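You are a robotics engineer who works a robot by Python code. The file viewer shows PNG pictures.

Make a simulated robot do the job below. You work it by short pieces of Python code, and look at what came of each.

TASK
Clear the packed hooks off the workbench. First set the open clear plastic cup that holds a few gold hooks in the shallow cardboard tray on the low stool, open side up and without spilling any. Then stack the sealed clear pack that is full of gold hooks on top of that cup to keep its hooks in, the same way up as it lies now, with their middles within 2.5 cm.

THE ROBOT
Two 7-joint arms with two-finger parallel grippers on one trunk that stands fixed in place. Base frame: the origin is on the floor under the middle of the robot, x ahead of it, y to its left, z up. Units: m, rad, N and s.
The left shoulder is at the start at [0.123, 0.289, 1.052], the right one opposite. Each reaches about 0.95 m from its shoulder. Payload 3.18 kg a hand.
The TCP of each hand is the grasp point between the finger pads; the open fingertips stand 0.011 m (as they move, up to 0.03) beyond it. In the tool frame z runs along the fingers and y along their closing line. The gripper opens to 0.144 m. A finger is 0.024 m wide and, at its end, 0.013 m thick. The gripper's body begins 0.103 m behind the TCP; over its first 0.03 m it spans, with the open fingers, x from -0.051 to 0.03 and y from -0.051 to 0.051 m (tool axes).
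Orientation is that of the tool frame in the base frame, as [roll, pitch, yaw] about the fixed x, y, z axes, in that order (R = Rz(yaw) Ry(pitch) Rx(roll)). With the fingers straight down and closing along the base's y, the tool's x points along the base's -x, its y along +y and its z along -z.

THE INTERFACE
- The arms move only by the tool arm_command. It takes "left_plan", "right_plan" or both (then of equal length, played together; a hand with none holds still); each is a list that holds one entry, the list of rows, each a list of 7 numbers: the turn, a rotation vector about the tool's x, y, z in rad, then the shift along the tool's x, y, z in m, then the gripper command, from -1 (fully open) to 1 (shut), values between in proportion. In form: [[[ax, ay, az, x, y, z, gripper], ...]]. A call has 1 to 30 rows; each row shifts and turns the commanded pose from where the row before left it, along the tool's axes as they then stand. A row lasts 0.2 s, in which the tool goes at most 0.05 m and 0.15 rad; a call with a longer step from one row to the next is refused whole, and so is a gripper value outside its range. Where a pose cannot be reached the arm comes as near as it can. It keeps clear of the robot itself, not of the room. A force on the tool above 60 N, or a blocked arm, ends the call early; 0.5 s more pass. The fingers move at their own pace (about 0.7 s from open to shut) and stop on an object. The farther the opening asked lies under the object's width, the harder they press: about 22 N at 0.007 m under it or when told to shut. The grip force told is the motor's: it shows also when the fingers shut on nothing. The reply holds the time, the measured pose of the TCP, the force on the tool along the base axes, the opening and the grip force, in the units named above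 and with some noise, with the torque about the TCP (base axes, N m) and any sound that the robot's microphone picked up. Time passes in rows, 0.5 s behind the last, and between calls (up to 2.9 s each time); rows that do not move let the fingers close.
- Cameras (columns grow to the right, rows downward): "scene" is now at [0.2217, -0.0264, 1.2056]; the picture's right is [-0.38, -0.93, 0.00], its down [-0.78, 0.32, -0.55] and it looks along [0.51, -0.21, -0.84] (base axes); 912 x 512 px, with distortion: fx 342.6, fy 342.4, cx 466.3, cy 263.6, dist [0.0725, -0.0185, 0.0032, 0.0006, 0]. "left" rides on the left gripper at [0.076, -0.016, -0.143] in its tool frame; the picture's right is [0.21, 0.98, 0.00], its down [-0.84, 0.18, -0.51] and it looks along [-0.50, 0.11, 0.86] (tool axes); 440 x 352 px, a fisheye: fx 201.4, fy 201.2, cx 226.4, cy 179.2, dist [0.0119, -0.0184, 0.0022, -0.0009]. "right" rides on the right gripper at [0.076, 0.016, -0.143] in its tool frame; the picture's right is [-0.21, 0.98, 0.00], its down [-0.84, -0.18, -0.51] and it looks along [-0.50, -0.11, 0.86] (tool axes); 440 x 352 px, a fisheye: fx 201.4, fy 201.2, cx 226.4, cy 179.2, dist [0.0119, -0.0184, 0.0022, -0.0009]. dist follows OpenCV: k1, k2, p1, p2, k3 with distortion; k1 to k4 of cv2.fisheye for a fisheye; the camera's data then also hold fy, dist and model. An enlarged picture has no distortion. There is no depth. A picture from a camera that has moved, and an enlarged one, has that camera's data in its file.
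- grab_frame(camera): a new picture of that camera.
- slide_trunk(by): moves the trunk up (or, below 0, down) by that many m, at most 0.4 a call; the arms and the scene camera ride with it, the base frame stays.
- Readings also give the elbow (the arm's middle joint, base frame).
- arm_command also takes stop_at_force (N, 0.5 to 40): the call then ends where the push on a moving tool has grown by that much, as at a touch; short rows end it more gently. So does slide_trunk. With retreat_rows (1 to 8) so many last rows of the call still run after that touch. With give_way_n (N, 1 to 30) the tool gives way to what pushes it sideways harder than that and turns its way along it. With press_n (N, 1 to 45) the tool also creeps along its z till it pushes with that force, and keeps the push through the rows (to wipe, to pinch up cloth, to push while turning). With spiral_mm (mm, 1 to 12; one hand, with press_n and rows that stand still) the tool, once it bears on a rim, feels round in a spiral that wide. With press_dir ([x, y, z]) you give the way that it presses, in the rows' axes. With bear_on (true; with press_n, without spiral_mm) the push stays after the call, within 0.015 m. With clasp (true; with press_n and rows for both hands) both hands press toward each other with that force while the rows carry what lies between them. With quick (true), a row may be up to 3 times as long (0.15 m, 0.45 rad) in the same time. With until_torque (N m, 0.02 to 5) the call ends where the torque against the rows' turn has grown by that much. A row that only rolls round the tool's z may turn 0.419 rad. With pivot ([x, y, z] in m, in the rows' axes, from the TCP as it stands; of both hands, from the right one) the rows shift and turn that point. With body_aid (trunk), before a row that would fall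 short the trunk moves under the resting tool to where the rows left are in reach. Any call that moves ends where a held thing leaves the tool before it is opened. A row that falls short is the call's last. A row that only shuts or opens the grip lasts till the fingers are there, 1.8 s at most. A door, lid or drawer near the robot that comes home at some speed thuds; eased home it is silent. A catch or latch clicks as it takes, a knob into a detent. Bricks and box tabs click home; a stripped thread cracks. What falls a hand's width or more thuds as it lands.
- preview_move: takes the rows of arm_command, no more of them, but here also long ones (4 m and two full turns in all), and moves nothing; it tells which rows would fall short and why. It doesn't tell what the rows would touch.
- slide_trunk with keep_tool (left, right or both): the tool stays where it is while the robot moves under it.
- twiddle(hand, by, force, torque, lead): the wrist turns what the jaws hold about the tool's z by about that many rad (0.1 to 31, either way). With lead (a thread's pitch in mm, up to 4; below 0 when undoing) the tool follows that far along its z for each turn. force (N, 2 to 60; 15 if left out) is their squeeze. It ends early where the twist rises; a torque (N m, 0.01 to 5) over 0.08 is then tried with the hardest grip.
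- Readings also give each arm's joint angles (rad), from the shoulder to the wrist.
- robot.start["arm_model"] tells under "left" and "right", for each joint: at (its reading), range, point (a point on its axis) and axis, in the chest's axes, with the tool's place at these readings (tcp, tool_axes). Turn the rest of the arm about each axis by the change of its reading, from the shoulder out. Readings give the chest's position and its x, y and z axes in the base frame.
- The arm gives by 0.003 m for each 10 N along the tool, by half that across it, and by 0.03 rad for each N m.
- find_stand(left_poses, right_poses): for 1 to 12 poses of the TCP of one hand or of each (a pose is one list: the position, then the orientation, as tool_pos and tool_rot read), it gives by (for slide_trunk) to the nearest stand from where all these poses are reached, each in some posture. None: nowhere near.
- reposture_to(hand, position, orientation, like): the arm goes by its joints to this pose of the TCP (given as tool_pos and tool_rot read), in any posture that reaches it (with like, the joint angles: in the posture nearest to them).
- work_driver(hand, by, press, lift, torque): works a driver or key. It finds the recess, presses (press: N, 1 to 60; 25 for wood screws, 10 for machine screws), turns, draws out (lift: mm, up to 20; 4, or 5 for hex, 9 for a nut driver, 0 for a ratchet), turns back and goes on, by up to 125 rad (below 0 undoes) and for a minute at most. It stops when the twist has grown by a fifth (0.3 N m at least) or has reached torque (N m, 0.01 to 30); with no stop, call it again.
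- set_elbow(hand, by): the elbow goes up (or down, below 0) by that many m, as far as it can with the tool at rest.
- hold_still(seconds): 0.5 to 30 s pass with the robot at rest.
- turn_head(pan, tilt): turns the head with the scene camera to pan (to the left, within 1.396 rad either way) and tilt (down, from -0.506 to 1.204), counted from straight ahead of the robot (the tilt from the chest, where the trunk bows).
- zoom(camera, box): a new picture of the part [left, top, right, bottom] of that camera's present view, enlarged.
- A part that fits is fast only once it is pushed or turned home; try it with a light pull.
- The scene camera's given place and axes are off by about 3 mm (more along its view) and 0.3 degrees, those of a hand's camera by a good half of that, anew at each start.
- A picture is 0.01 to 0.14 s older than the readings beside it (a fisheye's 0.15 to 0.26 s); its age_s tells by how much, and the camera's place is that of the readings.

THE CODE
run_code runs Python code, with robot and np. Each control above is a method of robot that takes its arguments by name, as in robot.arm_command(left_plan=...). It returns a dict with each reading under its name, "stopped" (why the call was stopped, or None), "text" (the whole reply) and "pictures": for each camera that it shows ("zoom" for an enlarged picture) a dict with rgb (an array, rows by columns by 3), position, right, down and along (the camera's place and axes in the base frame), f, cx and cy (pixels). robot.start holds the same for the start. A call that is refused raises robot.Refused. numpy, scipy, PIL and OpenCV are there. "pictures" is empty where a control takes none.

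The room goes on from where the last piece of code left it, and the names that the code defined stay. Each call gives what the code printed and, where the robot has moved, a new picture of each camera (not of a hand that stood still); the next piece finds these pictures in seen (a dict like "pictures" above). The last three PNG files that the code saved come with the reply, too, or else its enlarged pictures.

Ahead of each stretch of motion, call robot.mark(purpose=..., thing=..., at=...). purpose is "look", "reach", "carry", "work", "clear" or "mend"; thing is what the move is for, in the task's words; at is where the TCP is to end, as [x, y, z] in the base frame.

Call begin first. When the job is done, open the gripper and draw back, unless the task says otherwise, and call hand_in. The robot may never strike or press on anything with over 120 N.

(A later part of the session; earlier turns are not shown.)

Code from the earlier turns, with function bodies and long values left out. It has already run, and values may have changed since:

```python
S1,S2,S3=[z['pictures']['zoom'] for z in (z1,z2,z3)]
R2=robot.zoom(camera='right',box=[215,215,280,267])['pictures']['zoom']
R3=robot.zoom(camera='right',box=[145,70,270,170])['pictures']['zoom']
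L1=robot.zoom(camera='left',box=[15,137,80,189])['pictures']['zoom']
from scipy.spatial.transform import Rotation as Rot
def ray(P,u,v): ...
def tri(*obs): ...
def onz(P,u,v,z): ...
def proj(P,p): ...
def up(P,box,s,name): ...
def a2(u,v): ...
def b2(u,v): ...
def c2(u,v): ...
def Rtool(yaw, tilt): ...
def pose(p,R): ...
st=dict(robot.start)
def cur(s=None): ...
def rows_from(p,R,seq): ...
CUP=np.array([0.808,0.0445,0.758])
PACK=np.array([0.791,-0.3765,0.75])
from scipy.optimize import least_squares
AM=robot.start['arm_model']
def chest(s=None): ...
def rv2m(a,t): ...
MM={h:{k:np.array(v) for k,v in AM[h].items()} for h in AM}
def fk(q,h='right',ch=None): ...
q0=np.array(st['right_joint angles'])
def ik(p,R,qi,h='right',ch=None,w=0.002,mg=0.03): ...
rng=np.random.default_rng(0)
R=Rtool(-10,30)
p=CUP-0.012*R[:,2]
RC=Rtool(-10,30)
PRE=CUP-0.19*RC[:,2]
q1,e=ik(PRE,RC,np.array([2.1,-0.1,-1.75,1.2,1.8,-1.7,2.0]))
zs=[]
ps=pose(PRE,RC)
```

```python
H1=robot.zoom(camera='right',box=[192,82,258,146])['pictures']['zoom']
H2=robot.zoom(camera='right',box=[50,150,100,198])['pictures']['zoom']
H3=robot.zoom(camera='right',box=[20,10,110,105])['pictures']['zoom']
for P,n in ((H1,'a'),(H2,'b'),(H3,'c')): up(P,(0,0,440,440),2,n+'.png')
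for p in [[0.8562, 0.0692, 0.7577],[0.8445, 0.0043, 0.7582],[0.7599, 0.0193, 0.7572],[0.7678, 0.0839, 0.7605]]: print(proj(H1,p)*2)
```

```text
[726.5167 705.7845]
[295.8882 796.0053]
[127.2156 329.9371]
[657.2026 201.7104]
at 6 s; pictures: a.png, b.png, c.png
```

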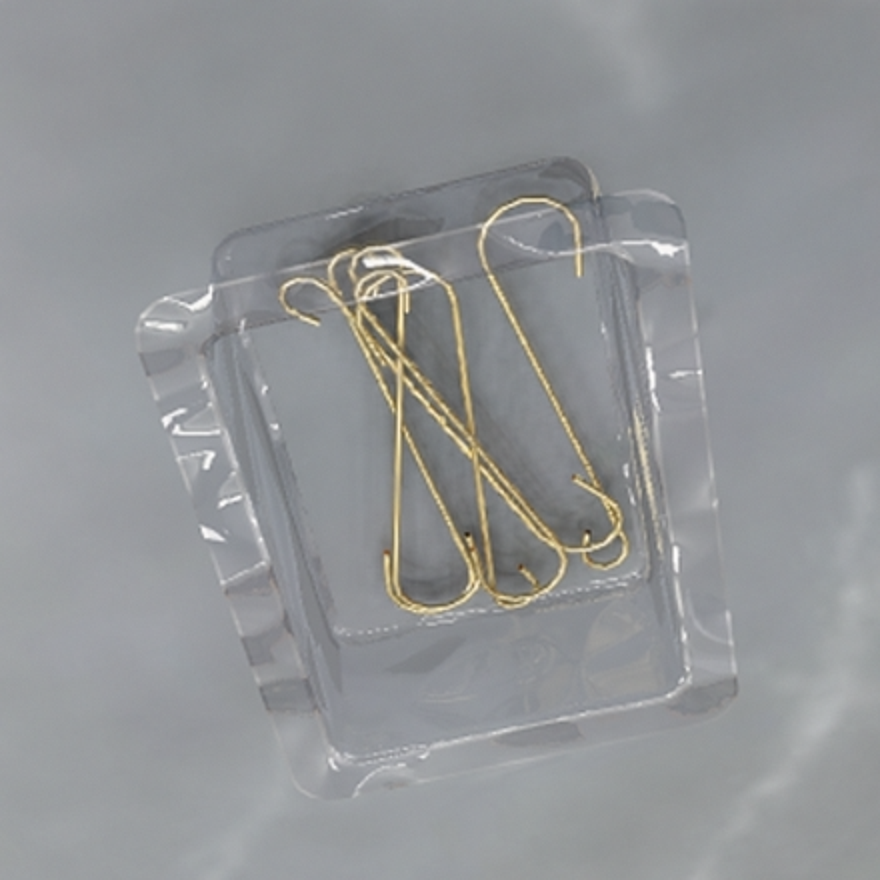

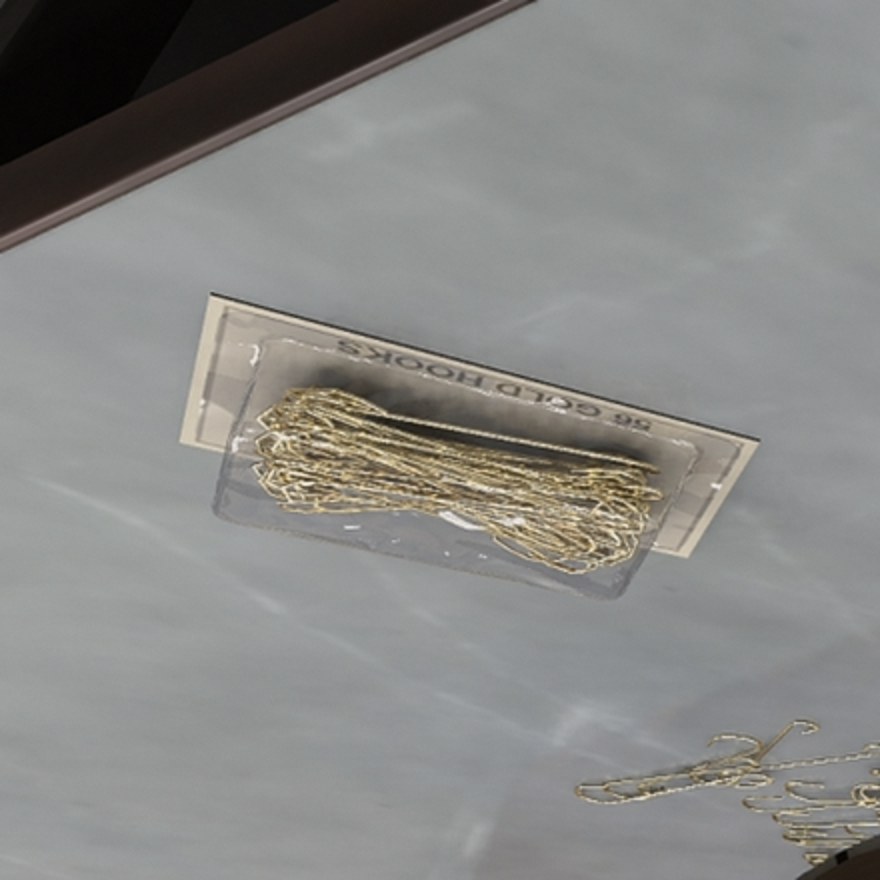

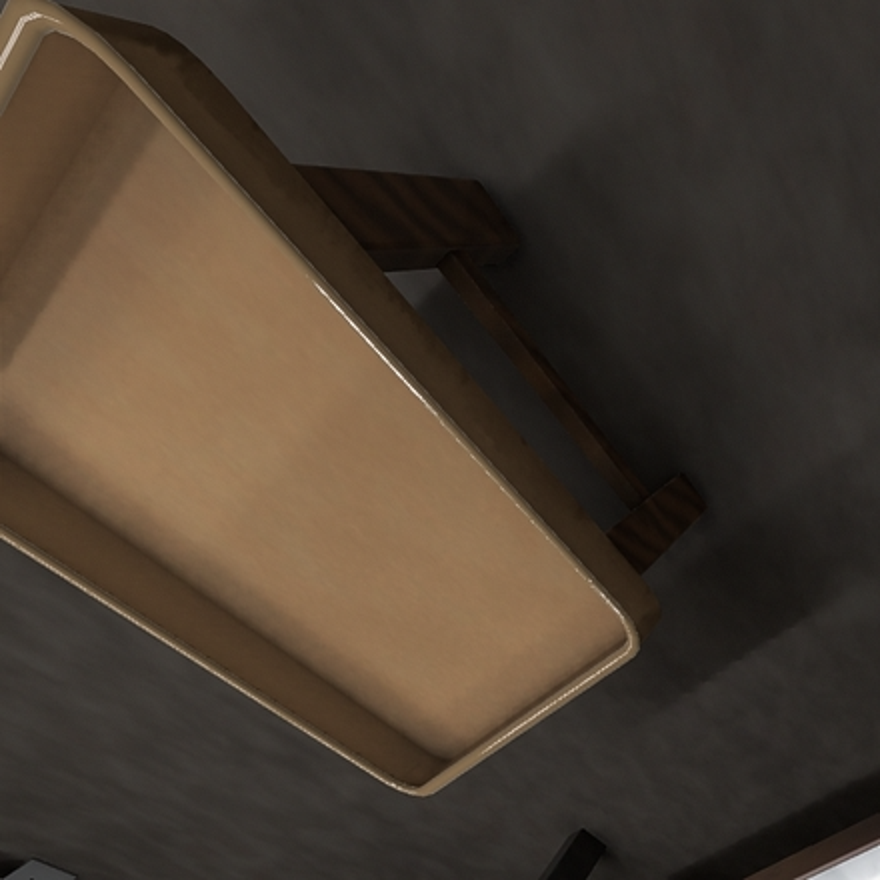

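```python
def h(u,v):return (u/2-.25,v/2-.25)
print('hook tip',tri((S1,*b2(272,712)),(L1,*a2(648,328)),(H1,*h(579,276))),tri((L1,*a2(648,328)),(H1,*h(579,276))))
fl=[(742,712),(303,806),(127,306),(682,180)]
for z in (0.758,0.760):
    c=np.array([onz(H1,*h(*p),z) for p in fl]);print(z,c.mean(0),[np.linalg.norm(c[i]-c[i-1]).round(4) for i in range(4)],np.degrees(np.arctan2(*(c[0]-c[3])[[1,0]])),np.degrees(np.arctan2(*(c[1]-c[2])[[1,0]])))
for a,b in zip(fl,[(692,722),(225,605),(60,108)]): print(tri((H1,*h(*a)),(L1,*a2(*b))))
print('pack')
for a,b,c in [((50,402),(317,243),(761,438)),((702,780),(208,121),(211,293)),((1101,484),(76,188),(179,442))]:
    print(tri((S2,*c2(*a)),(R2,*b),(H2,*h(*c))),tri((R2,*b),(H2,*h(*c))))
print('dome',tri((S2,*c2(485,48)),(R2,200,318),(H2,*h(615,600))),tri((S2,*c2(975,305)),(H2,*h(214,518))))
print('tray floor',tri((S3,500,106),(R3,148,352),(H3,*h(450,760))))
print('tray rim',tri((S3,518,70),(R3,135,372),(H3,*h(422,793))))
```

```text
hook tip (array([0.7906, 0.0689, 0.7393]), [0.0015, 0.0021, 0.001]) (array([0.79  , 0.0699, 0.7413]), [0.0013, 0.0013])
0.758 [0.8074 0.0459 0.758 ] [np.float64(0.0914), np.float64(0.0676), np.float64(0.0925), np.float64(0.0672)] -10.202695581798869 -10.47552030312134
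0.76 [0.8055 0.0463 0.76  ] [np.float64(0.0907), np.float64(0.0671), np.float64(0.0917), np.float64(0.0666)] -10.202695581798846 -10.47552030312134
(array([0.8553, 0.0713, 0.7607]), [0.0002, 0.0002])
(array([0.8463, 0.0046, 0.7598]), [0.0008, 0.0008])
(array([0.7575, 0.021 , 0.7592]), [0.0018, 0.0018])
pack
(array([ 0.814 , -0.3242,  0.7419]), [0.002, 0.0018, 0.0001]) (array([ 0.8144, -0.3241,  0.7428]), [0.0008, 0.0008])
(array([ 0.7276, -0.3613,  0.7424]), [0.0017, 0.0017, 0.0002]) (array([ 0.7279, -0.3612,  0.7433]), [0.0008, 0.0008])
(array([ 0.755 , -0.4249,  0.7432]), [0.0019, 0.0015, 0.0005]) (array([ 0.7554, -0.425 ,  0.7442]), [0.0005, 0.0005])
dome (array([ 0.8263, -0.3822,  0.7639]), [0.0024, 0.0016, 0.0008]) (array([ 0.7598, -0.4073,  0.7657]), [0.0009, 0.0009])
tray floor (array([ 0.6327, -0.6124,  0.3272]), [0.0037, 0.003, 0.0008])
tray rim (array([ 0.6368, -0.6191,  0.3826]), [0.0017, 0.0024, 0.0013])
at 6 s; pictures: none, as the robot has not moved
```

```python
from scipy.spatial.transform import Slerp
def G(w): return float(np.clip(1-2*w/0.144,-1,1))
def ease(n):
    t=np.arange(1,n+1)/n;return 0.5*(t*t*(3-2*t))+0.5*t
def line(p,R,w,n,start=None):
    p0,R0=start or cur()
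    sl=Slerp([0,1],Rot.from_matrix([R0,R]))
    return [(p0+(np.array(p)-p0)*s,sl(min(s,1)).as_matrix(),G(w)) for s in ease(n)]
def show(r):
    print({k:r[k] for k in r if k.startswith('right_') or k in('stopped','clock','chest position') or 'sound' in k})
    ex=[l for l in r['text'].split('\n') if not l.startswith(('left_','right_','chest','trunk','head','clock'))]
    if ex: print(ex)
def go(seq,**kw):
    rows=rows_from(*cur(),seq)
    r=robot.arm_command(right_plan=[rows],**kw);st.update(r);show(r);return r
def pv(seq): 
    t=robot.preview_move(right_plan=[rows_from(*cur(),seq)])['text'];print(t);return t
CUP=np.array([0.805,0.046,0.761]);RC=Rtool(-10.3,30)
GC=CUP-0.0165*RC[:,2]
RT=Rtool(0,30)
t=pv([(GC-0.045*RC[:,2],RC,0),(GC,RC,0),(GC+[-0.015,0,0.05],RC,0),([0.56,-0.2,0.82],RT,0),([0.50,-0.43,0.6],RT,0),([0.50,-0.45,0.36],RT,0)])
```

```text
every row is in reach
at 6 s; pictures: scene
```

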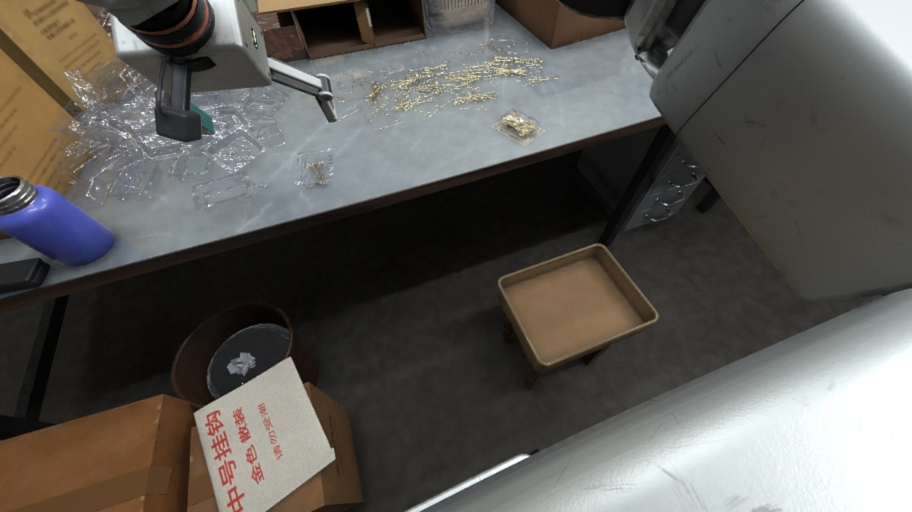

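```python
robot.mark(purpose='reach',thing='open clear plastic cup with a few gold hooks',at=[float(x) for x in GC])
r=go(line(GC-0.035*RC[:,2],RC,0.09,7))
H4=robot.zoom(camera='right',box=[145,85,325,235])['pictures']['zoom']
S5=robot.zoom(camera='scene',box=[255,115,375,205])['pictures']['zoom']
up(H4,(0,0,440,440),2,'a.png');up(S5,(0,0,912,514),1,'b.png')
```

```text
{'stopped': None, 'clock': 7.9, 'right_tool_pos': [0.7809, 0.0492, 0.8066], 'right_tool_rot': [-3.137, 0.519, 2.96], 'right_ft_force': [0.2, 0.0, -0.6], 'right_ft_torque': [0.0, 0.02, -0.01], 'right_width': 0.09, 'right_gripper_force': 0.0, 'right_joint angles': [1.981, -0.127, -1.742, 0.991, 1.66, -1.583, 1.854], 'right_elbow': [0.4809, -0.2098, 1.0623], 'chest position': [0.106, 0.0005, 1.0585]}
["right joints allow a turn about the tool's z of: [1.047, -4.712]"]
at 8 s; pictures: scene, right, a.png, b.png
```

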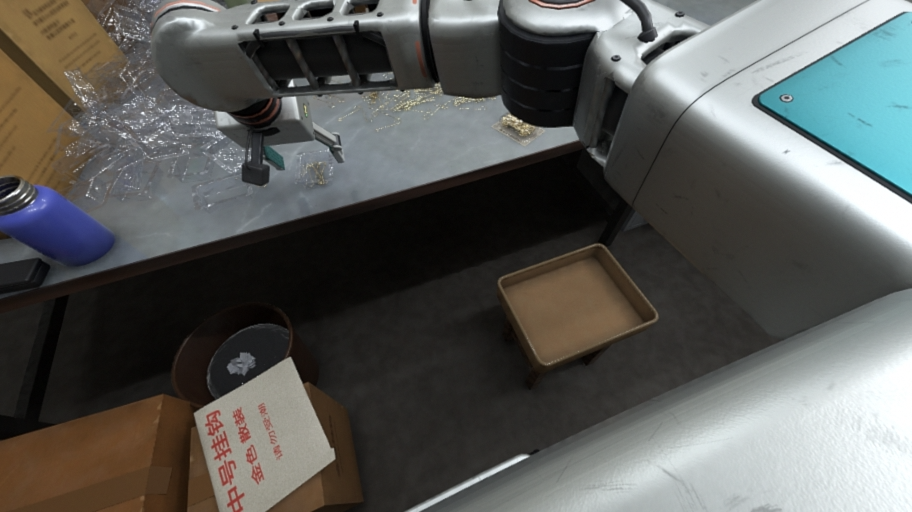

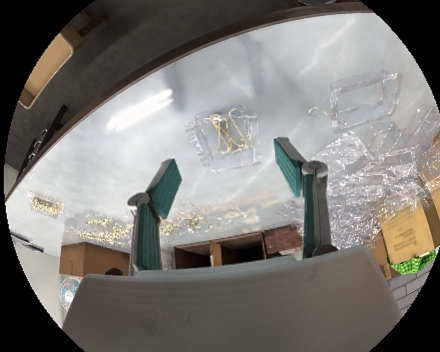

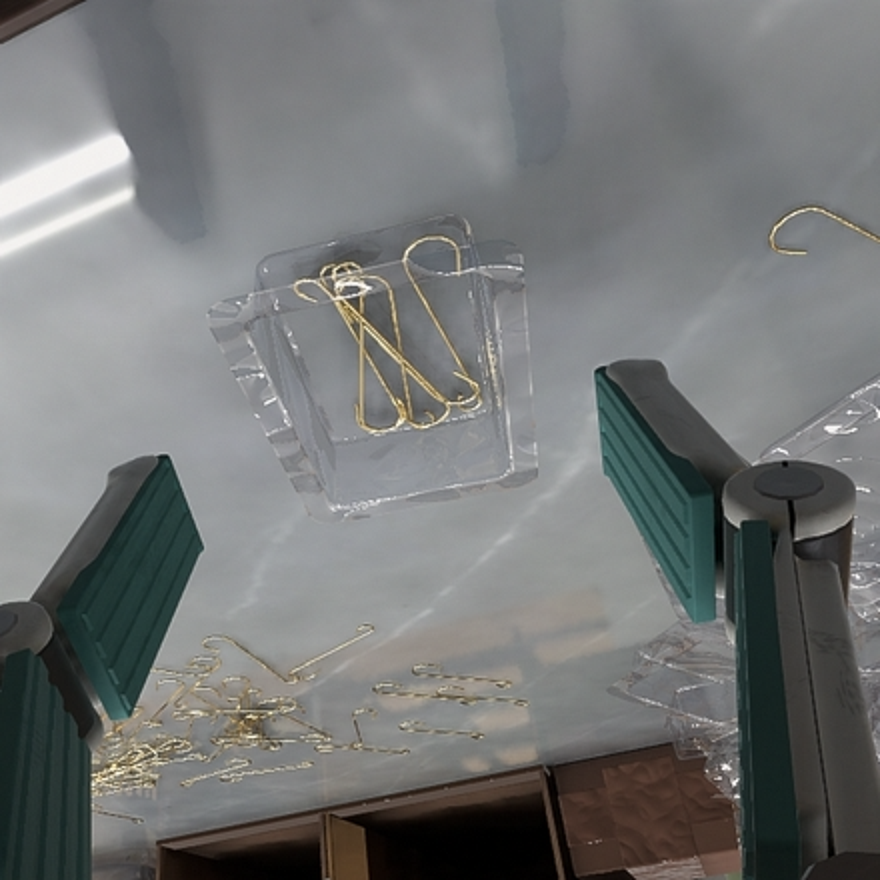

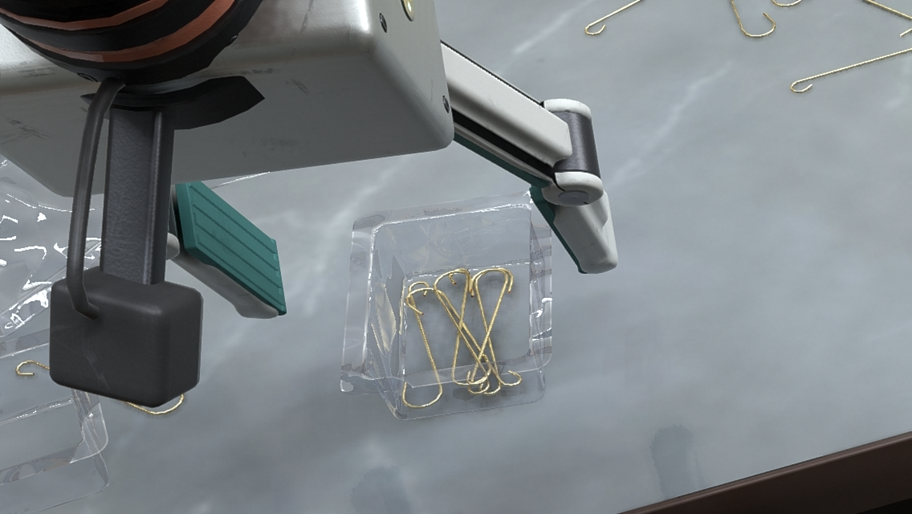

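```python
p,R=cur()
def totool(x): 
    p,R=cur();return R.T@(np.array(x)-p)
def ony(P,u,v,y):
    p,R=cur();o,d=ray(P,u,v);o=R.T@(o-p);d=R.T@d;return o+d*(y-o[1])/d[1]
for uv,y in [((595,370),.045),((602,472),.045),((168,456),-.045),((203,548),-.045),((693,495),.045),((75,610),-.045)]: print(ony(H4,*h(*uv),y))
for a,b in [((595,370),(286,313)),((602,472),(276,241)),((168,456),(581,272))]:
    x,e=tri((H4,*h(*a)),(S5,*b));print(x,totool(x),e)
fl4=[(539,478),(316,527),(203,307),(523,236)]
for a,b in zip(fl4,fl): print(tri((H4,*h(*a)),(H1,*h(*b))))
for z in (0.758,0.761,0.764):
    c=np.array([onz(H4,*h(*q),z) for q in fl4]);print(z,c.mean(0),totool(c.mean(0)),[np.linalg.norm(c[i]-c[i-1]).round(4) for i in range(4)])
    c=np.array([onz(H1,*h(*q),z) for q in fl]);print('  ',c.mean(0),[np.linalg.norm(c[i]-c[i-1]).round(4) for i in range(4)])
# mirror image of the fingertips in the bench top
for yy,uv,uv2 in ((-0.051,(187,243),(672,427)),(0.051,(538,163),(372,470))):
    tip=p+R@np.array([0.012,yy,0.025])
    for P,q in ((H4,h(*uv)),(S5,uv2)):
        o,d=ray(P,*q);t=((tip-o)[:2]@d[:2])/(d[:2]@d[:2]);m=o+t*d;print('tip',tip,'mirror',m,'bench',(m[2]+tip[2])/2)
```

```text
[0.0174 0.045  0.0126]
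[-0.006   0.045   0.0155]
[ 0.013  -0.045   0.0237]
[-0.0106 -0.045   0.0238]
[ 0.0221  0.045  -0.0484]
[ 0.0148 -0.045  -0.0365]
[0.8131 0.0958 0.7596] [0.0031 0.0519 0.0521] [0.0009, 0.0009]
[0.8228 0.0902 0.7806] [-0.0165  0.0481  0.0391] [0.0019, 0.0019]
[0.7773 0.0015 0.7747] [ 0.0115 -0.0474  0.0305] [0.001, 0.001]
(array([0.8627, 0.0715, 0.7538]), [0.001, 0.001])
(array([0.8493, 0.0044, 0.7566]), [0.0009, 0.0009])
(array([0.7621, 0.0191, 0.751 ]), [0.0009, 0.0009])
(array([0.7597, 0.0884, 0.7688]), [0.0006, 0.0006])
0.758 [0.8077 0.0477 0.758 ] [0.001  0.0036 0.0554] [np.float64(0.0883), np.float64(0.0677), np.float64(0.0921), np.float64(0.0669)]
   [0.8074 0.0459 0.758 ] [np.float64(0.0914), np.float64(0.0676), np.float64(0.0925), np.float64(0.0672)]
0.761 [0.8041 0.0487 0.761 ] [0.0027 0.0039 0.0509] [np.float64(0.0864), np.float64(0.0662), np.float64(0.09), np.float64(0.0654)]
   [0.8046 0.0465 0.761 ] [np.float64(0.0903), np.float64(0.0668), np.float64(0.0913), np.float64(0.0664)]
0.764 [0.8005 0.0497 0.764 ] [0.0044 0.0042 0.0465] [np.float64(0.0844), np.float64(0.0647), np.float64(0.088), np.float64(0.0639)]
   [0.8019 0.0472 0.764 ] [np.float64(0.0892), np.float64(0.066), np.float64(0.0902), np.float64(0.0655)]
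tip [ 0.7735 -0.0014  0.7791] mirror [0.7777 0.0048 0.7072] bench 0.7431625539484485
tip [ 0.7735 -0.0014  0.7791] mirror [ 0.7737 -0.0082  0.7041] bench 0.7416333869597662
tip [0.7922 0.0989 0.7787] mirror [0.7922 0.096  0.7099] bench 0.7443194506225614
tip [0.7922 0.0989 0.7787] mirror [0.7935 0.0926 0.7031] bench 0.7409428182525908
at 8 s; pictures: none, as the robot has not moved
```

```python
CUP=np.array([0.8045,0.0478,0.761])
GC=CUP-0.0165*RC[:,2]
r=go(line(GC,RC,0.09,4),stop_at_force=6)
if r['stopped'] is None:
    rows=[[0,0,0,0,0,0,G(w)] for w in (0.076,0.068,0.062,0.062)]
    r=robot.arm_command(right_plan=[rows]);st.update(r);show(r)
H5=robot.zoom(camera='right',box=[145,85,325,235])['pictures']['zoom']
S6=robot.zoom(camera='scene',box=[255,115,375,205])['pictures']['zoom']
up(H5,(0,0,440,440),2,'a.png');up(S6,(0,0,912,514),1,'b.png')
```

```text
{'stopped': None, 'clock': 9.9, 'right_tool_pos': [0.7954, 0.0499, 0.7755], 'right_tool_rot': [3.139, 0.525, 2.962], 'right_ft_force': [0.2, -0.5, 0.3], 'right_ft_torque': [0.01, -0.01, 0.02], 'right_width': 0.09, 'right_gripper_force': 0.1, 'right_joint angles': [1.92, -0.155, -1.751, 0.902, 1.587, -1.504, 1.787], 'right_elbow': [0.48, -0.2035, 1.0382], 'chest position': [0.1059, 0.0004, 1.0586]}
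["right joints allow a turn about the tool's z of: [1.222, -4.712]"]
{'stopped': None, 'clock': 11.0, 'right_tool_pos': [0.7954, 0.0499, 0.7757], 'right_tool_rot': [3.139, 0.529, 2.963], 'right_ft_force': [-0.4, -0.1, 0.4], 'right_mean force': [0.08, -0.29, 0.1], 'right_ft_torque': [-0.02, -0.04, 0.0], 'right_width': 0.0636, 'right_gripper_force': 4.4, 'right_joint angles': [1.92, -0.155, -1.751, 0.902, 1.587, -1.506, 1.787], 'right_elbow': [0.48, -0.2035, 1.0382], 'chest position': [0.1059, 0.0004, 1.0586]}
["right joints allow a turn about the tool's z of: [1.222, -4.712]"]
at 11 s; pictures: scene, right, a.png, b.png
```

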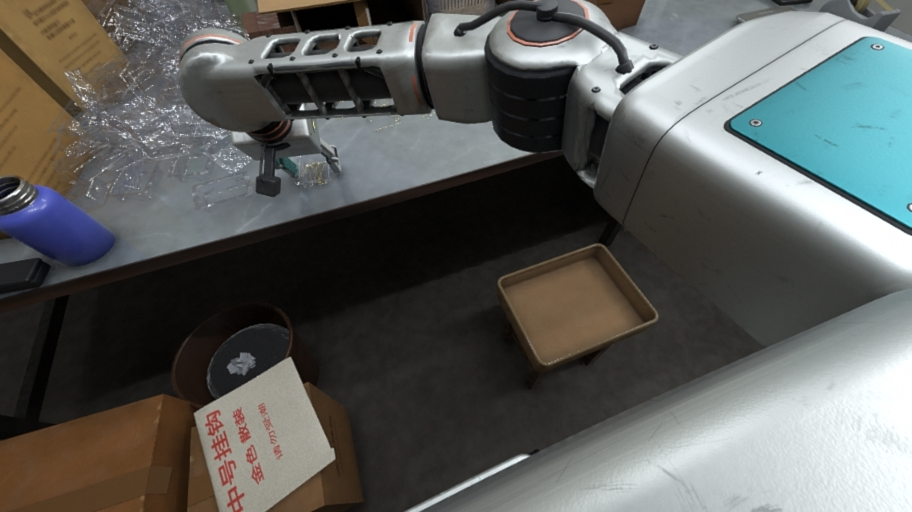

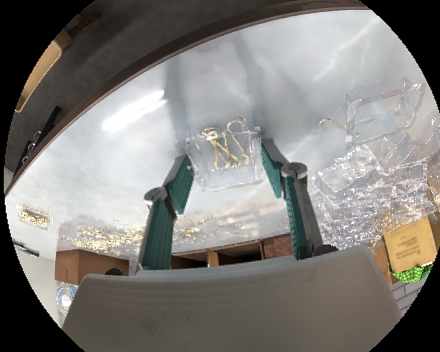

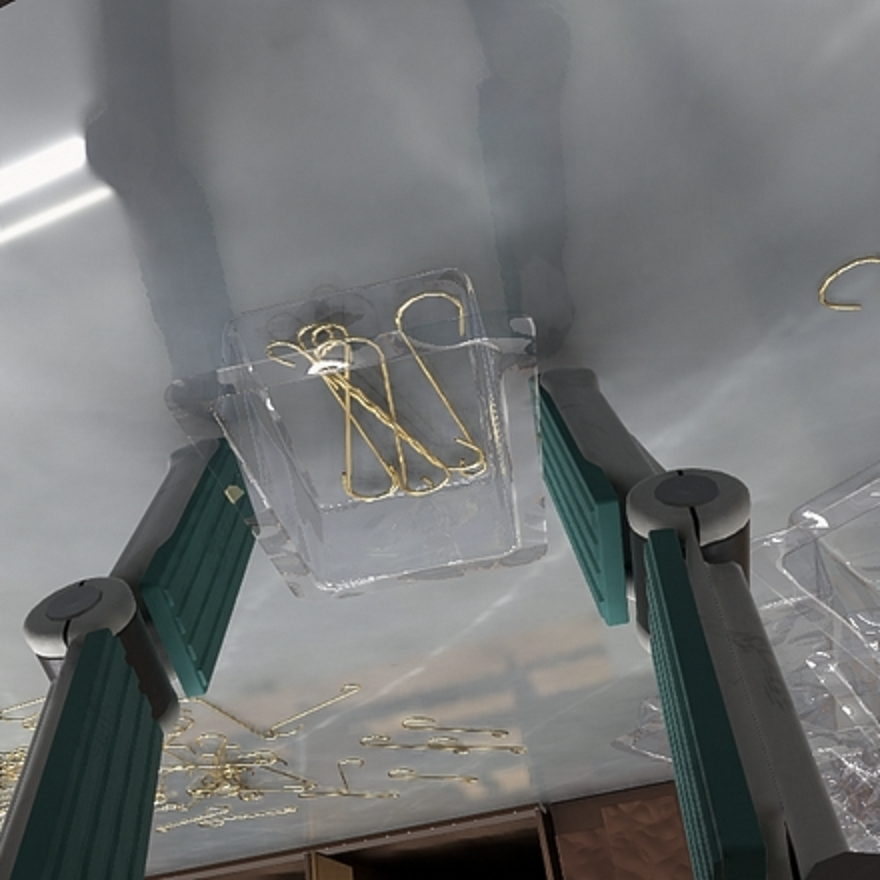

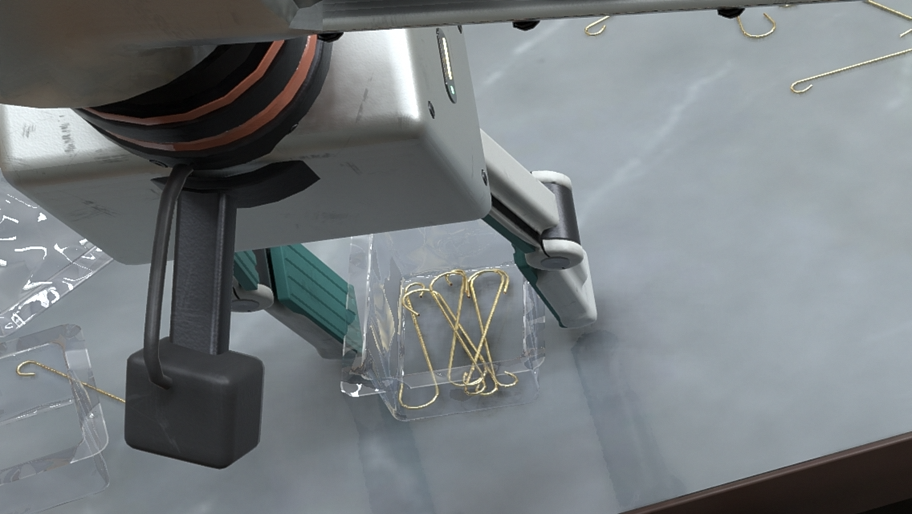

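```python
TCP_GRASP_CUP=cur()
robot.mark(purpose='carry',thing='open clear plastic cup with a few gold hooks',at=[0.50,-0.44,0.365])
r=go(line(GC+[-0.015,-0.008,0.045],RC,0.062,4))
H6=robot.zoom(camera='right',box=[145,85,325,235])['pictures']['zoom']
up(H6,(0,0,440,440),2,'a.png')
```

```text
{'stopped': None, 'clock': 12.9, 'right_tool_pos': [0.7816, 0.0416, 0.8194], 'right_tool_rot': [3.137, 0.522, 2.961], 'right_ft_force': [1.2, -0.5, -0.2], 'right_ft_torque': [0.03, 0.0, 0.01], 'right_width': 0.0632, 'right_gripper_force': 1.7, 'right_joint angles': [1.991, -0.093, -1.712, 1.031, 1.658, -1.606, 1.855], 'right_elbow': [0.4839, -0.2249, 1.0657], 'chest position': [0.106, 0.0005, 1.0585]}
["right joints allow a turn about the tool's z of: [1.047, -4.712]"]
at 13 s; pictures: scene, right, a.png
```

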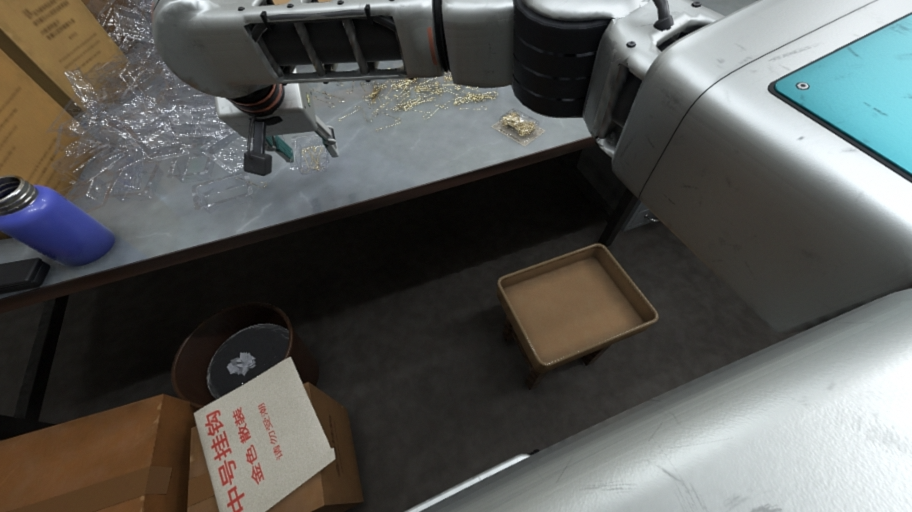

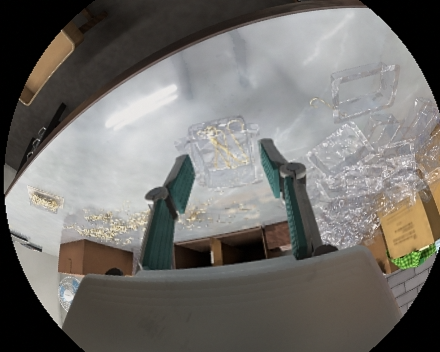

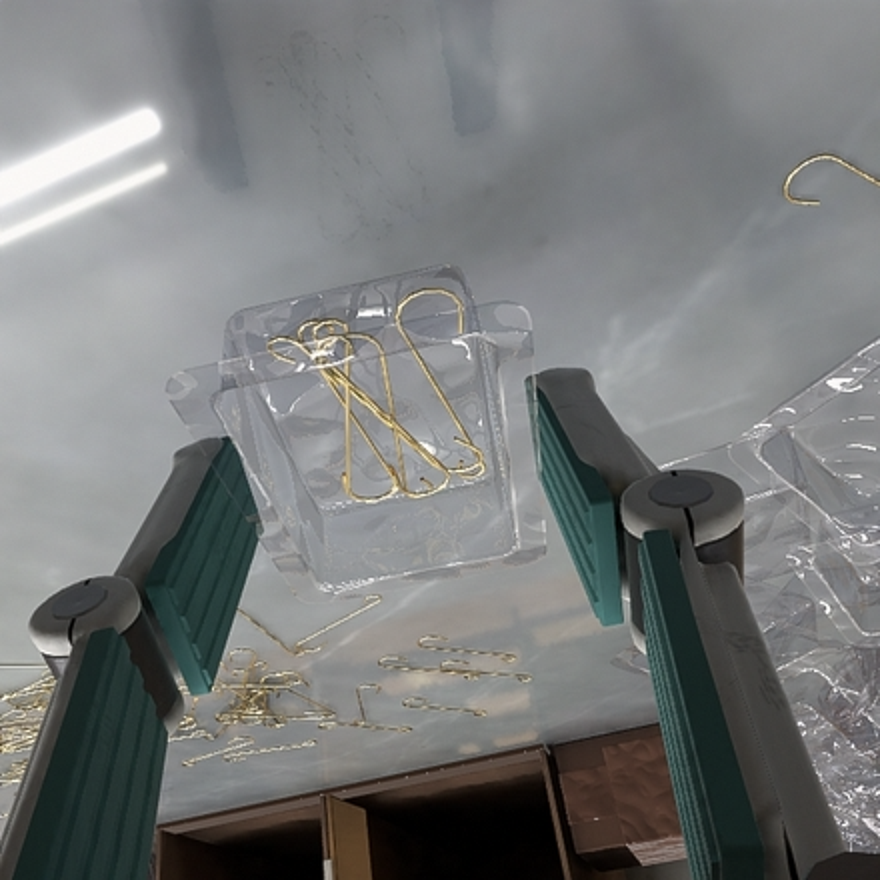

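```python
def bez(P,R1,w,n,R0=None):
    P=[np.array(x,float) for x in P]
    ts=np.linspace(0,1,400)
    from math import comb
    k=len(P)-1
    C=sum(comb(k,i)*((1-ts)**(k-i)*ts**i)[:,None]*P[i] for i in range(k+1))
    L=np.r_[0,np.cumsum(np.linalg.norm(np.diff(C,axis=0),axis=1))]
    v=np.minimum(1,np.minimum(np.arange(1,n+1),np.arange(n,0,-1))/5.0);s=np.cumsum(v)/v.sum()
    sl=Slerp([0,1],Rot.from_matrix([cur()[1] if R0 is None else R0,R1]))
    out=[(np.array([np.interp(x*L[-1],L,C[:,j]) for j in range(3)]),sl(min(x,1)).as_matrix(),G(w)) for x in s]
    print('len',L[-1],'max step',L[-1]/v.sum())
    return out
RT=Rtool(0,30)
seq=bez([cur()[0],[0.56,-0.12,0.86],[0.51,-0.44,0.78],[0.51,-0.44,0.41]],RT,0.0588,25)
print(np.array([s[0] for s in seq[:12]]))
if 'every row is in reach' in pv(seq):
    r=go(seq)
    H7=robot.zoom(camera='right',box=[145,85,325,235])['pictures']['zoom']
    S7=robot.zoom(camera='scene',box=[470,220,690,400])['pictures']['zoom']
    up(H7,(0,0,440,440),2,'a.png');up(S7,(0,0,912,514),1,'b.png')
```

```text
len 0.8138106124293789 max step 0.0387528863061609
[[ 0.7754  0.037   0.8205]
 [ 0.7633  0.0276  0.8225]
 [ 0.7456  0.0127  0.8251]
 [ 0.723  -0.0083  0.8276]
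 [ 0.6964 -0.0364  0.8289]
 [ 0.6716 -0.0662  0.8282]
 [ 0.6487 -0.0973  0.8252]
 [ 0.6278 -0.1295  0.8197]
 [ 0.6087 -0.1622  0.8115]
 [ 0.5916 -0.1951  0.8004]
 [ 0.5763 -0.2277  0.7862]
 [ 0.5628 -0.2596  0.7688]]
every row is in reach
{'stopped': None, 'clock': 18.3, 'right_tool_pos': [0.5081, -0.4425, 0.4119], 'right_tool_rot': [-3.137, 0.52, -3.14], 'right_ft_force': [0.5, 0.4, -0.8], 'right_ft_torque': [0.0, -0.02, -0.03], 'right_width': 0.0615, 'right_gripper_force': 7.7, 'right_joint angles': [1.271, 1.045, -2.059, 1.66, 0.091, -0.668, 2.047], 'right_elbow': [0.2745, -0.5887, 0.9142], 'chest position': [0.1055, -0.0006, 1.0591]}
["right joints allow a turn about the tool's z of: [3.142, -5.411]"]
at 18 s; pictures: scene, right, a.png, b.png
```

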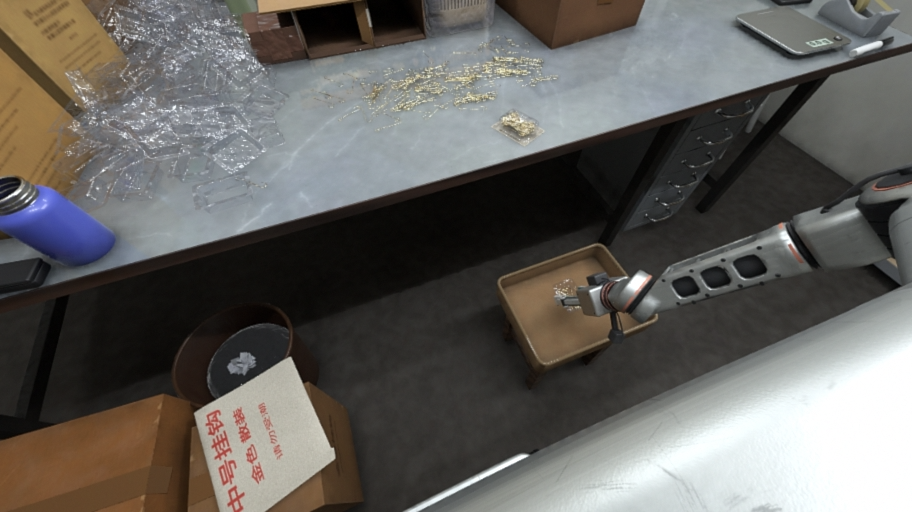

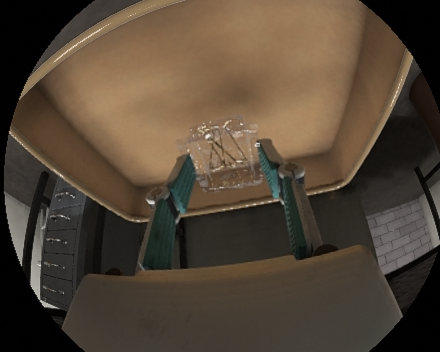

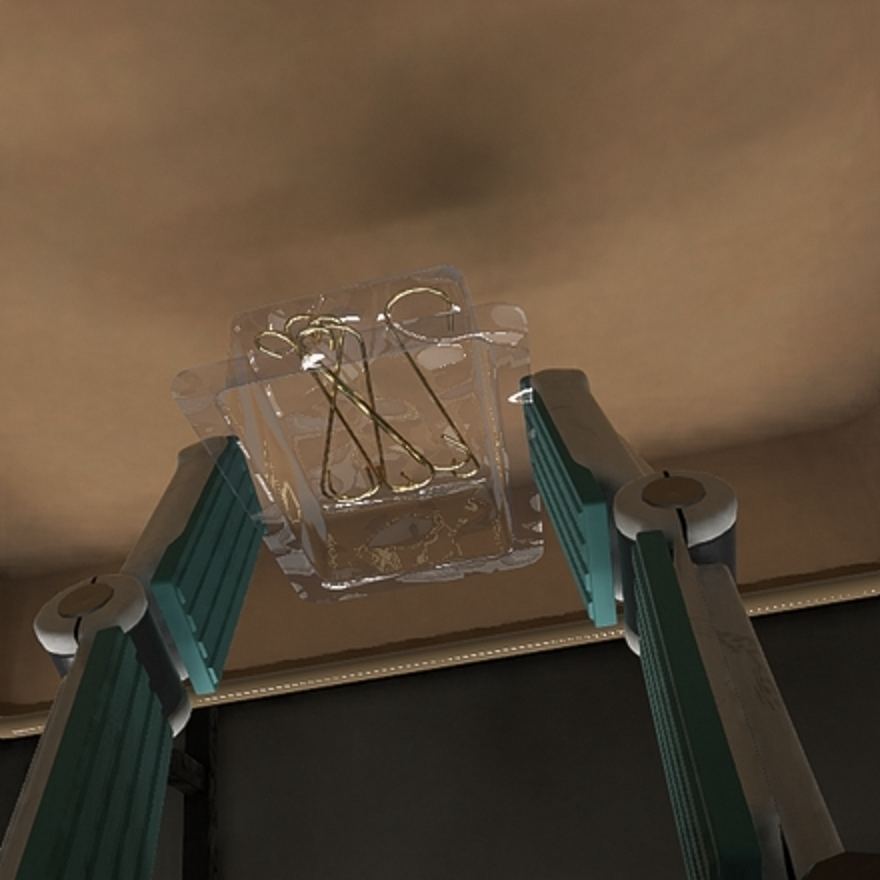

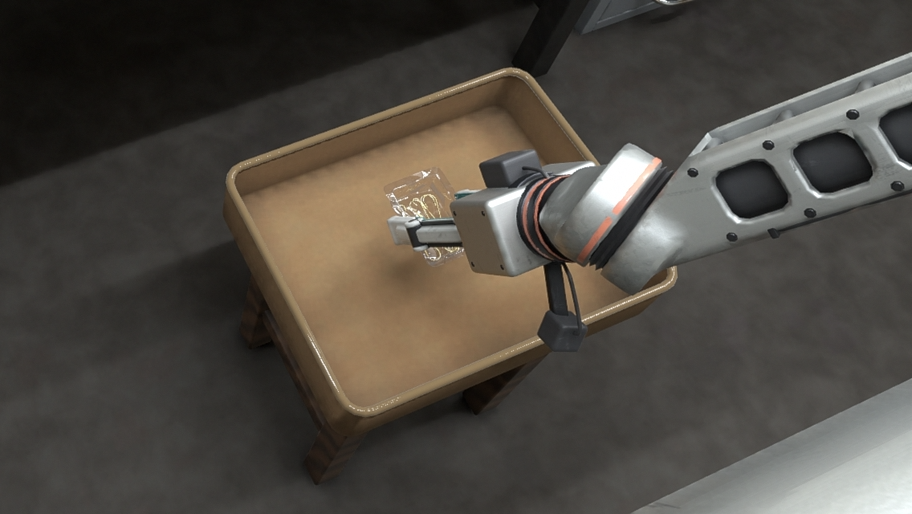

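```python
F=seen['right']
print('rim',tri((S3,518,70),(F,134,219)),tri((S3,232,170),(F,346,183)))
print('floor',tri((S3,500,106),(F,138,184)))
p,R=cur()
seq=[(np.array([0.51,-0.4425,z]),RT,G(0.0588)) for z in np.linspace(p[2],0.35,14)[1:]]
r=go(seq,stop_at_force=2.0)
H8=robot.zoom(camera='right',box=[145,85,325,235])['pictures']['zoom']
S8=robot.zoom(camera='scene',box=[520,260,620,340])['pictures']['zoom']
up(H8,(0,0,440,440),2,'a.png');up(S8,(0,0,912,514),1,'b.png')
```

```text
rim (array([ 0.634 , -0.6171,  0.3858]), [0.0008, 0.0008]) (array([ 0.6285, -0.2876,  0.3928]), [0.0054, 0.0054])
floor (array([ 0.633 , -0.6165,  0.3212]), [0.002, 0.002])
{'stopped': "stopped in row 13 (right hand): the force on the tool changed by as much as was asked; the commanded pose now lies on the row's line, as far along as the tool got", 'clock': 21.4, 'right_tool_pos': [0.5103, -0.4414, 0.3598], 'right_tool_rot': [-3.137, 0.52, -3.14], 'right_ft_force': [0.9, -0.9, -0.2], 'right_ft_torque': [-0.02, -0.01, 0.0], 'right_width': 0.0615, 'right_gripper_force': 7.2, 'right_joint angles': [1.154, 0.937, -2.007, 1.466, -0.026, -0.595, 2.133], 'right_elbow': [0.2825, -0.5649, 0.8773], 'chest position': [0.1055, -0.0006, 1.0589]}
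["right joints allow a turn about the tool's z of: [3.316, -5.585]", "stopped in row 13 (right hand): the force on the tool changed by as much as was asked; the commanded pose now lies on the row's line, as far along as the tool got"]
at 21 s; pictures: scene, right, a.png, b.png
```

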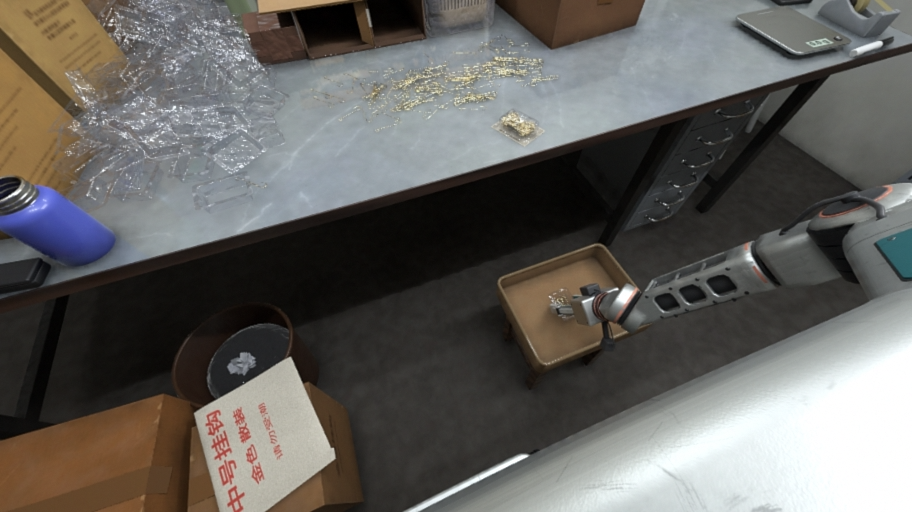

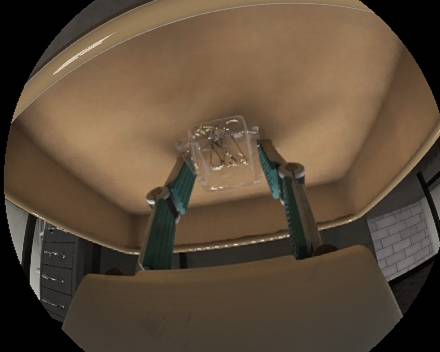

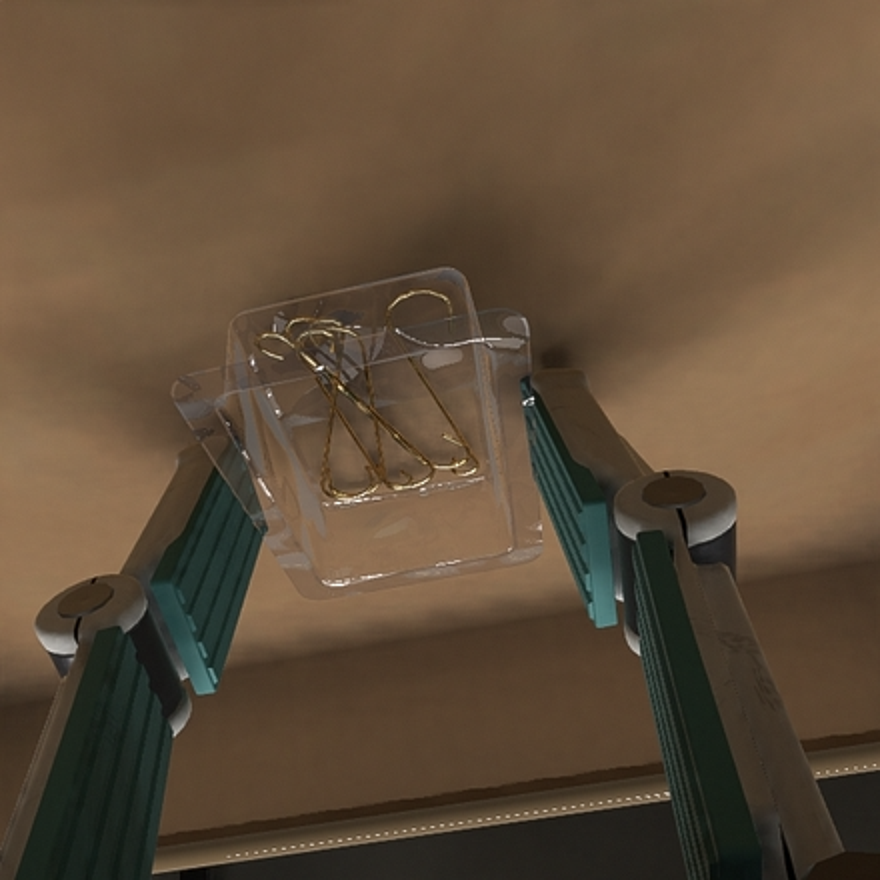

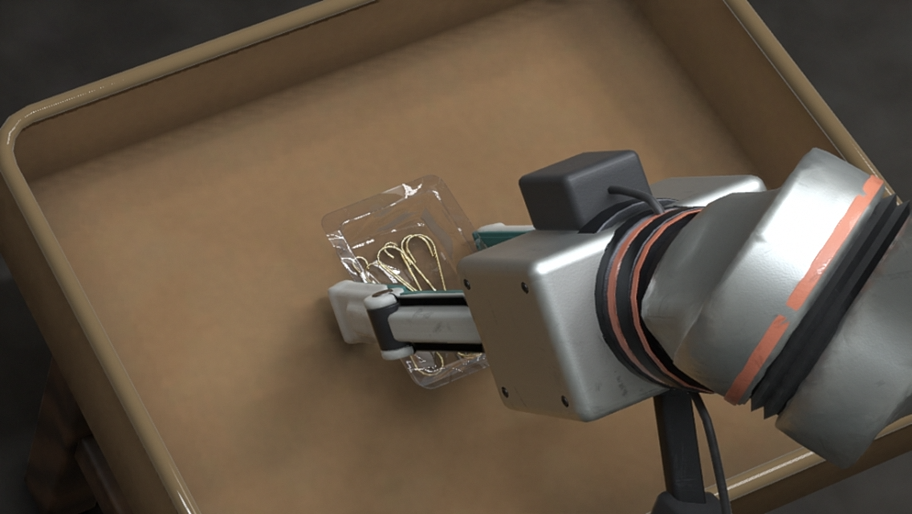

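```python
PLACE_CUP=cur()
PACK=np.array([0.7847,-0.3745,0.7425])
p,R=cur()
for tilt in (0,8):
    RP=Rtool(23.3,tilt);GP=PACK+[0,0,0.004+0.012*np.sin(np.radians(tilt))]-0.0295*RP[:,2]
    seq=bez([p+[0,0,0.01],p+[-0.03,0,0.4],[0.52,-0.42,0.98],GP-0.05*RP[:,2]],RP,0.08,22)
    R2_=Rtool(0,tilt)
    ext=[(GP,RP,0),(GP+[-0.01,0,0.05],RP,0),([0.58,-0.42,0.82],Rtool(12,tilt),0),([0.52,-0.44,0.6],R2_,0),([0.519,-0.441,0.375],R2_,0)]
    pv(seq+ext)
    q=np.array(st['right_joint angles'])
    for i,(a,B,g) in enumerate(seq+ext):
        q,e=ik(np.array(a),B,q)
        if i%3==0 or i>=21: print(np.array(a),np.round(q,2),round(e,4))
```

```text
len 0.7307269003168209 max step 0.04059593890649005
every row is in reach
[ 0.5097 -0.4414  0.3779] [ 1.2   0.97 -2.04  1.54  0.03 -0.62  2.09] 0.0
[ 0.505  -0.4411  0.4508] [ 1.45  1.11 -2.17  1.79  0.3  -0.68  1.85] 0.0
[ 0.5018 -0.4391  0.5725] [ 1.85  1.32 -2.28  2.09  0.86 -0.84  1.36] 0.0
[ 0.5091 -0.4343  0.6939] [ 2.14  1.45 -2.17  2.22  1.46 -1.22  1.05] 0.0
[ 0.5411 -0.4239  0.8103] [ 2.37  1.35 -2.04  2.14  1.96 -1.58  1.  ] 0.0
[ 0.6347 -0.4023  0.8753] [ 2.39  1.03 -1.98  1.73  2.26 -1.7   0.86] 0.0
[ 0.7421 -0.3819  0.8485] [ 2.2   0.69 -1.93  1.17  2.36 -1.74  0.59] 0.0
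[ 0.7847 -0.3745  0.826 ] [ 2.1   0.51 -1.9   0.82  2.41 -1.8   0.44] 0.0
[ 0.7847 -0.3745  0.776 ] [ 2.03  0.5  -1.91  0.82  2.35 -1.7   0.39] 0.0
[ 0.7747 -0.3745  0.826 ] [ 2.12  0.54 -1.92  0.91  2.4  -1.78  0.47] 0.0
[ 0.58 -0.42  0.82] [ 2.31  1.12 -2.    1.84  2.24 -1.74  1.  ] 0.0
[ 0.52 -0.44  0.6 ] [ 1.9   1.16 -2.11  1.86  1.71 -1.21  1.09] 0.0
[ 0.519 -0.441  0.375] [ 1.41  0.81 -2.09  1.27  1.56 -0.72  0.85] 0.0
len 0.7221048376000997 max step 0.04011693542222776
every row is in reach
[ 0.5097 -0.4414  0.3778] [ 1.2   0.97 -2.03  1.54  0.03 -0.62  2.09] 0.0
[ 0.505  -0.4411  0.4499] [ 1.42  1.12 -2.15  1.79  0.26 -0.68  1.88] 0.0
[ 0.5017 -0.4391  0.5701] [ 1.8   1.34 -2.25  2.09  0.77 -0.81  1.39] 0.0
[ 0.5082 -0.4346  0.6902] [ 2.07  1.49 -2.13  2.25  1.35 -1.15  1.05] 0.0
[ 0.5375 -0.4251  0.806 ] [ 2.3   1.43 -1.97  2.2   1.86 -1.5   0.97] 0.0
[ 0.6264 -0.405   0.8754] [ 2.35  1.14 -1.91  1.85  2.14 -1.63  0.86] 0.0
[ 0.7327 -0.3858  0.8497] [ 2.2   0.83 -1.87  1.37  2.22 -1.61  0.61] 0.0
[ 0.7745 -0.3789  0.8269] [ 2.11  0.68 -1.84  1.11  2.25 -1.61  0.48] 0.0
[ 0.7809 -0.3761  0.7774] [ 2.03  0.66 -1.85  1.08  2.19 -1.52  0.43] 0.0
[ 0.7709 -0.3761  0.8274] [ 2.12  0.69 -1.85  1.14  2.24 -1.61  0.49] 0.0
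[ 0.58 -0.42  0.82] [ 2.25  1.23 -1.9   1.95  2.09 -1.65  1.  ] 0.0
[ 0.52 -0.44  0.6 ] [ 1.83  1.25 -2.06  1.97  1.47 -1.12  1.17] 0.0
[ 0.519 -0.441  0.375] [ 1.36  0.88 -2.05  1.38  1.19 -0.62  1.1 ] 0.0
at 21 s; pictures: scene
```

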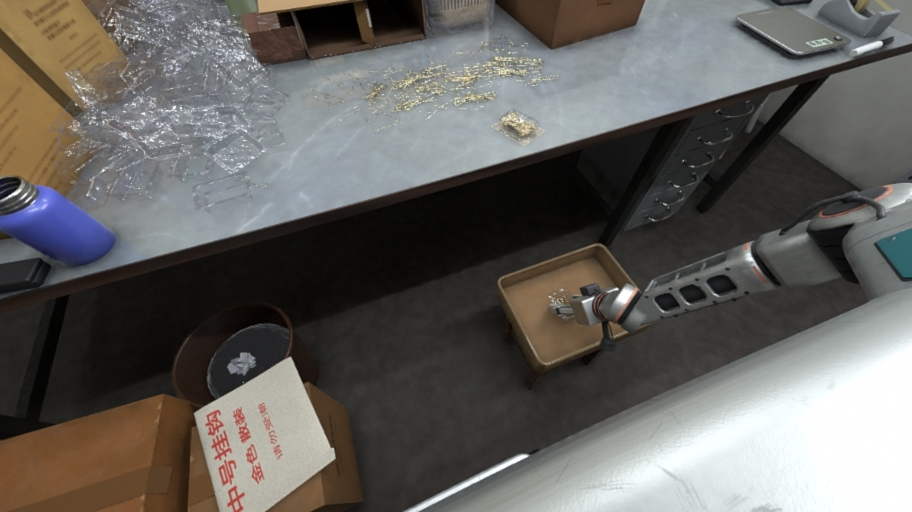

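```python
p,R=cur()
robot.mark(purpose='clear',thing='open clear plastic cup with a few gold hooks',at=[float(x) for x in p+[0,0,0.05]])
seq=[(p,R,G(0.07)),(p,R,G(0.082)),(p+[0,0,0.006],R,G(0.082)),(p+[0,0,0.024],R,G(0.082)),(p+[0,0,0.05],R,G(0.082))]
r=go(seq)
H9=robot.zoom(camera='right',box=[145,40,325,190])['pictures']['zoom']
up(H9,(0,0,440,440),2,'a.png')
if r['stopped'] is None and r['right_width']>0.078:
    RP=Rtool(23.3,0);GP=PACK+[0,0,0.004+0.0295]
    robot.mark(purpose='reach',thing='sealed clear pack full of gold hooks',at=[float(x) for x in GP])
    p,R=cur()
    r=go(bez([p,p+[-0.02,0,0.36],[0.53,-0.42,0.96],GP+[0,0,0.045]],RP,0.078,20))
    H10=robot.zoom(camera='right',box=[145,85,325,235])['pictures']['zoom']
    S10=robot.zoom(camera='scene',box=[465,75,575,165])['pictures']['zoom']
    up(H10,(0,0,440,440),2,'b.png');up(S10,(0,0,912,514),1,'c.png')
```

```text
{'stopped': None, 'clock': 23.4, 'right_tool_pos': [0.5091, -0.4418, 0.4089], 'right_tool_rot': [-3.136, 0.518, -3.14], 'right_ft_force': [0.1, 0.0, 0.5], 'right_ft_torque': [0.0, 0.0, -0.02], 'right_width': 0.0816, 'right_gripper_force': 0.1, 'right_joint angles': [1.248, 1.044, -2.03, 1.651, 0.101, -0.663, 2.023], 'right_elbow': [0.2763, -0.5904, 0.9093], 'chest position': [0.1058, -0.0006, 1.0588]}
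["right joints allow a turn about the tool's z of: [3.142, -5.411]"]
len 0.6790124714096752 max step 0.0424382794631047
{'stopped': None, 'clock': 27.9, 'right_tool_pos': [0.7819, -0.376, 0.8229], 'right_tool_rot': [3.138, 0.01, -2.739], 'right_ft_force': [0.0, 0.9, 0.5], 'right_ft_torque': [0.04, 0.03, 0.02], 'right_width': 0.0777, 'right_gripper_force': 0.1, 'right_joint angles': [2.035, 0.545, -1.735, 0.862, 2.302, -1.855, 0.494], 'right_elbow': [0.4512, -0.4489, 1.0813], 'chest position': [0.1056, -0.0006, 1.059]}
["right joints allow a turn about the tool's z of: [2.793, -3.665]"]
at 28 s; pictures: scene, right, a.png, b.png, c.png
```

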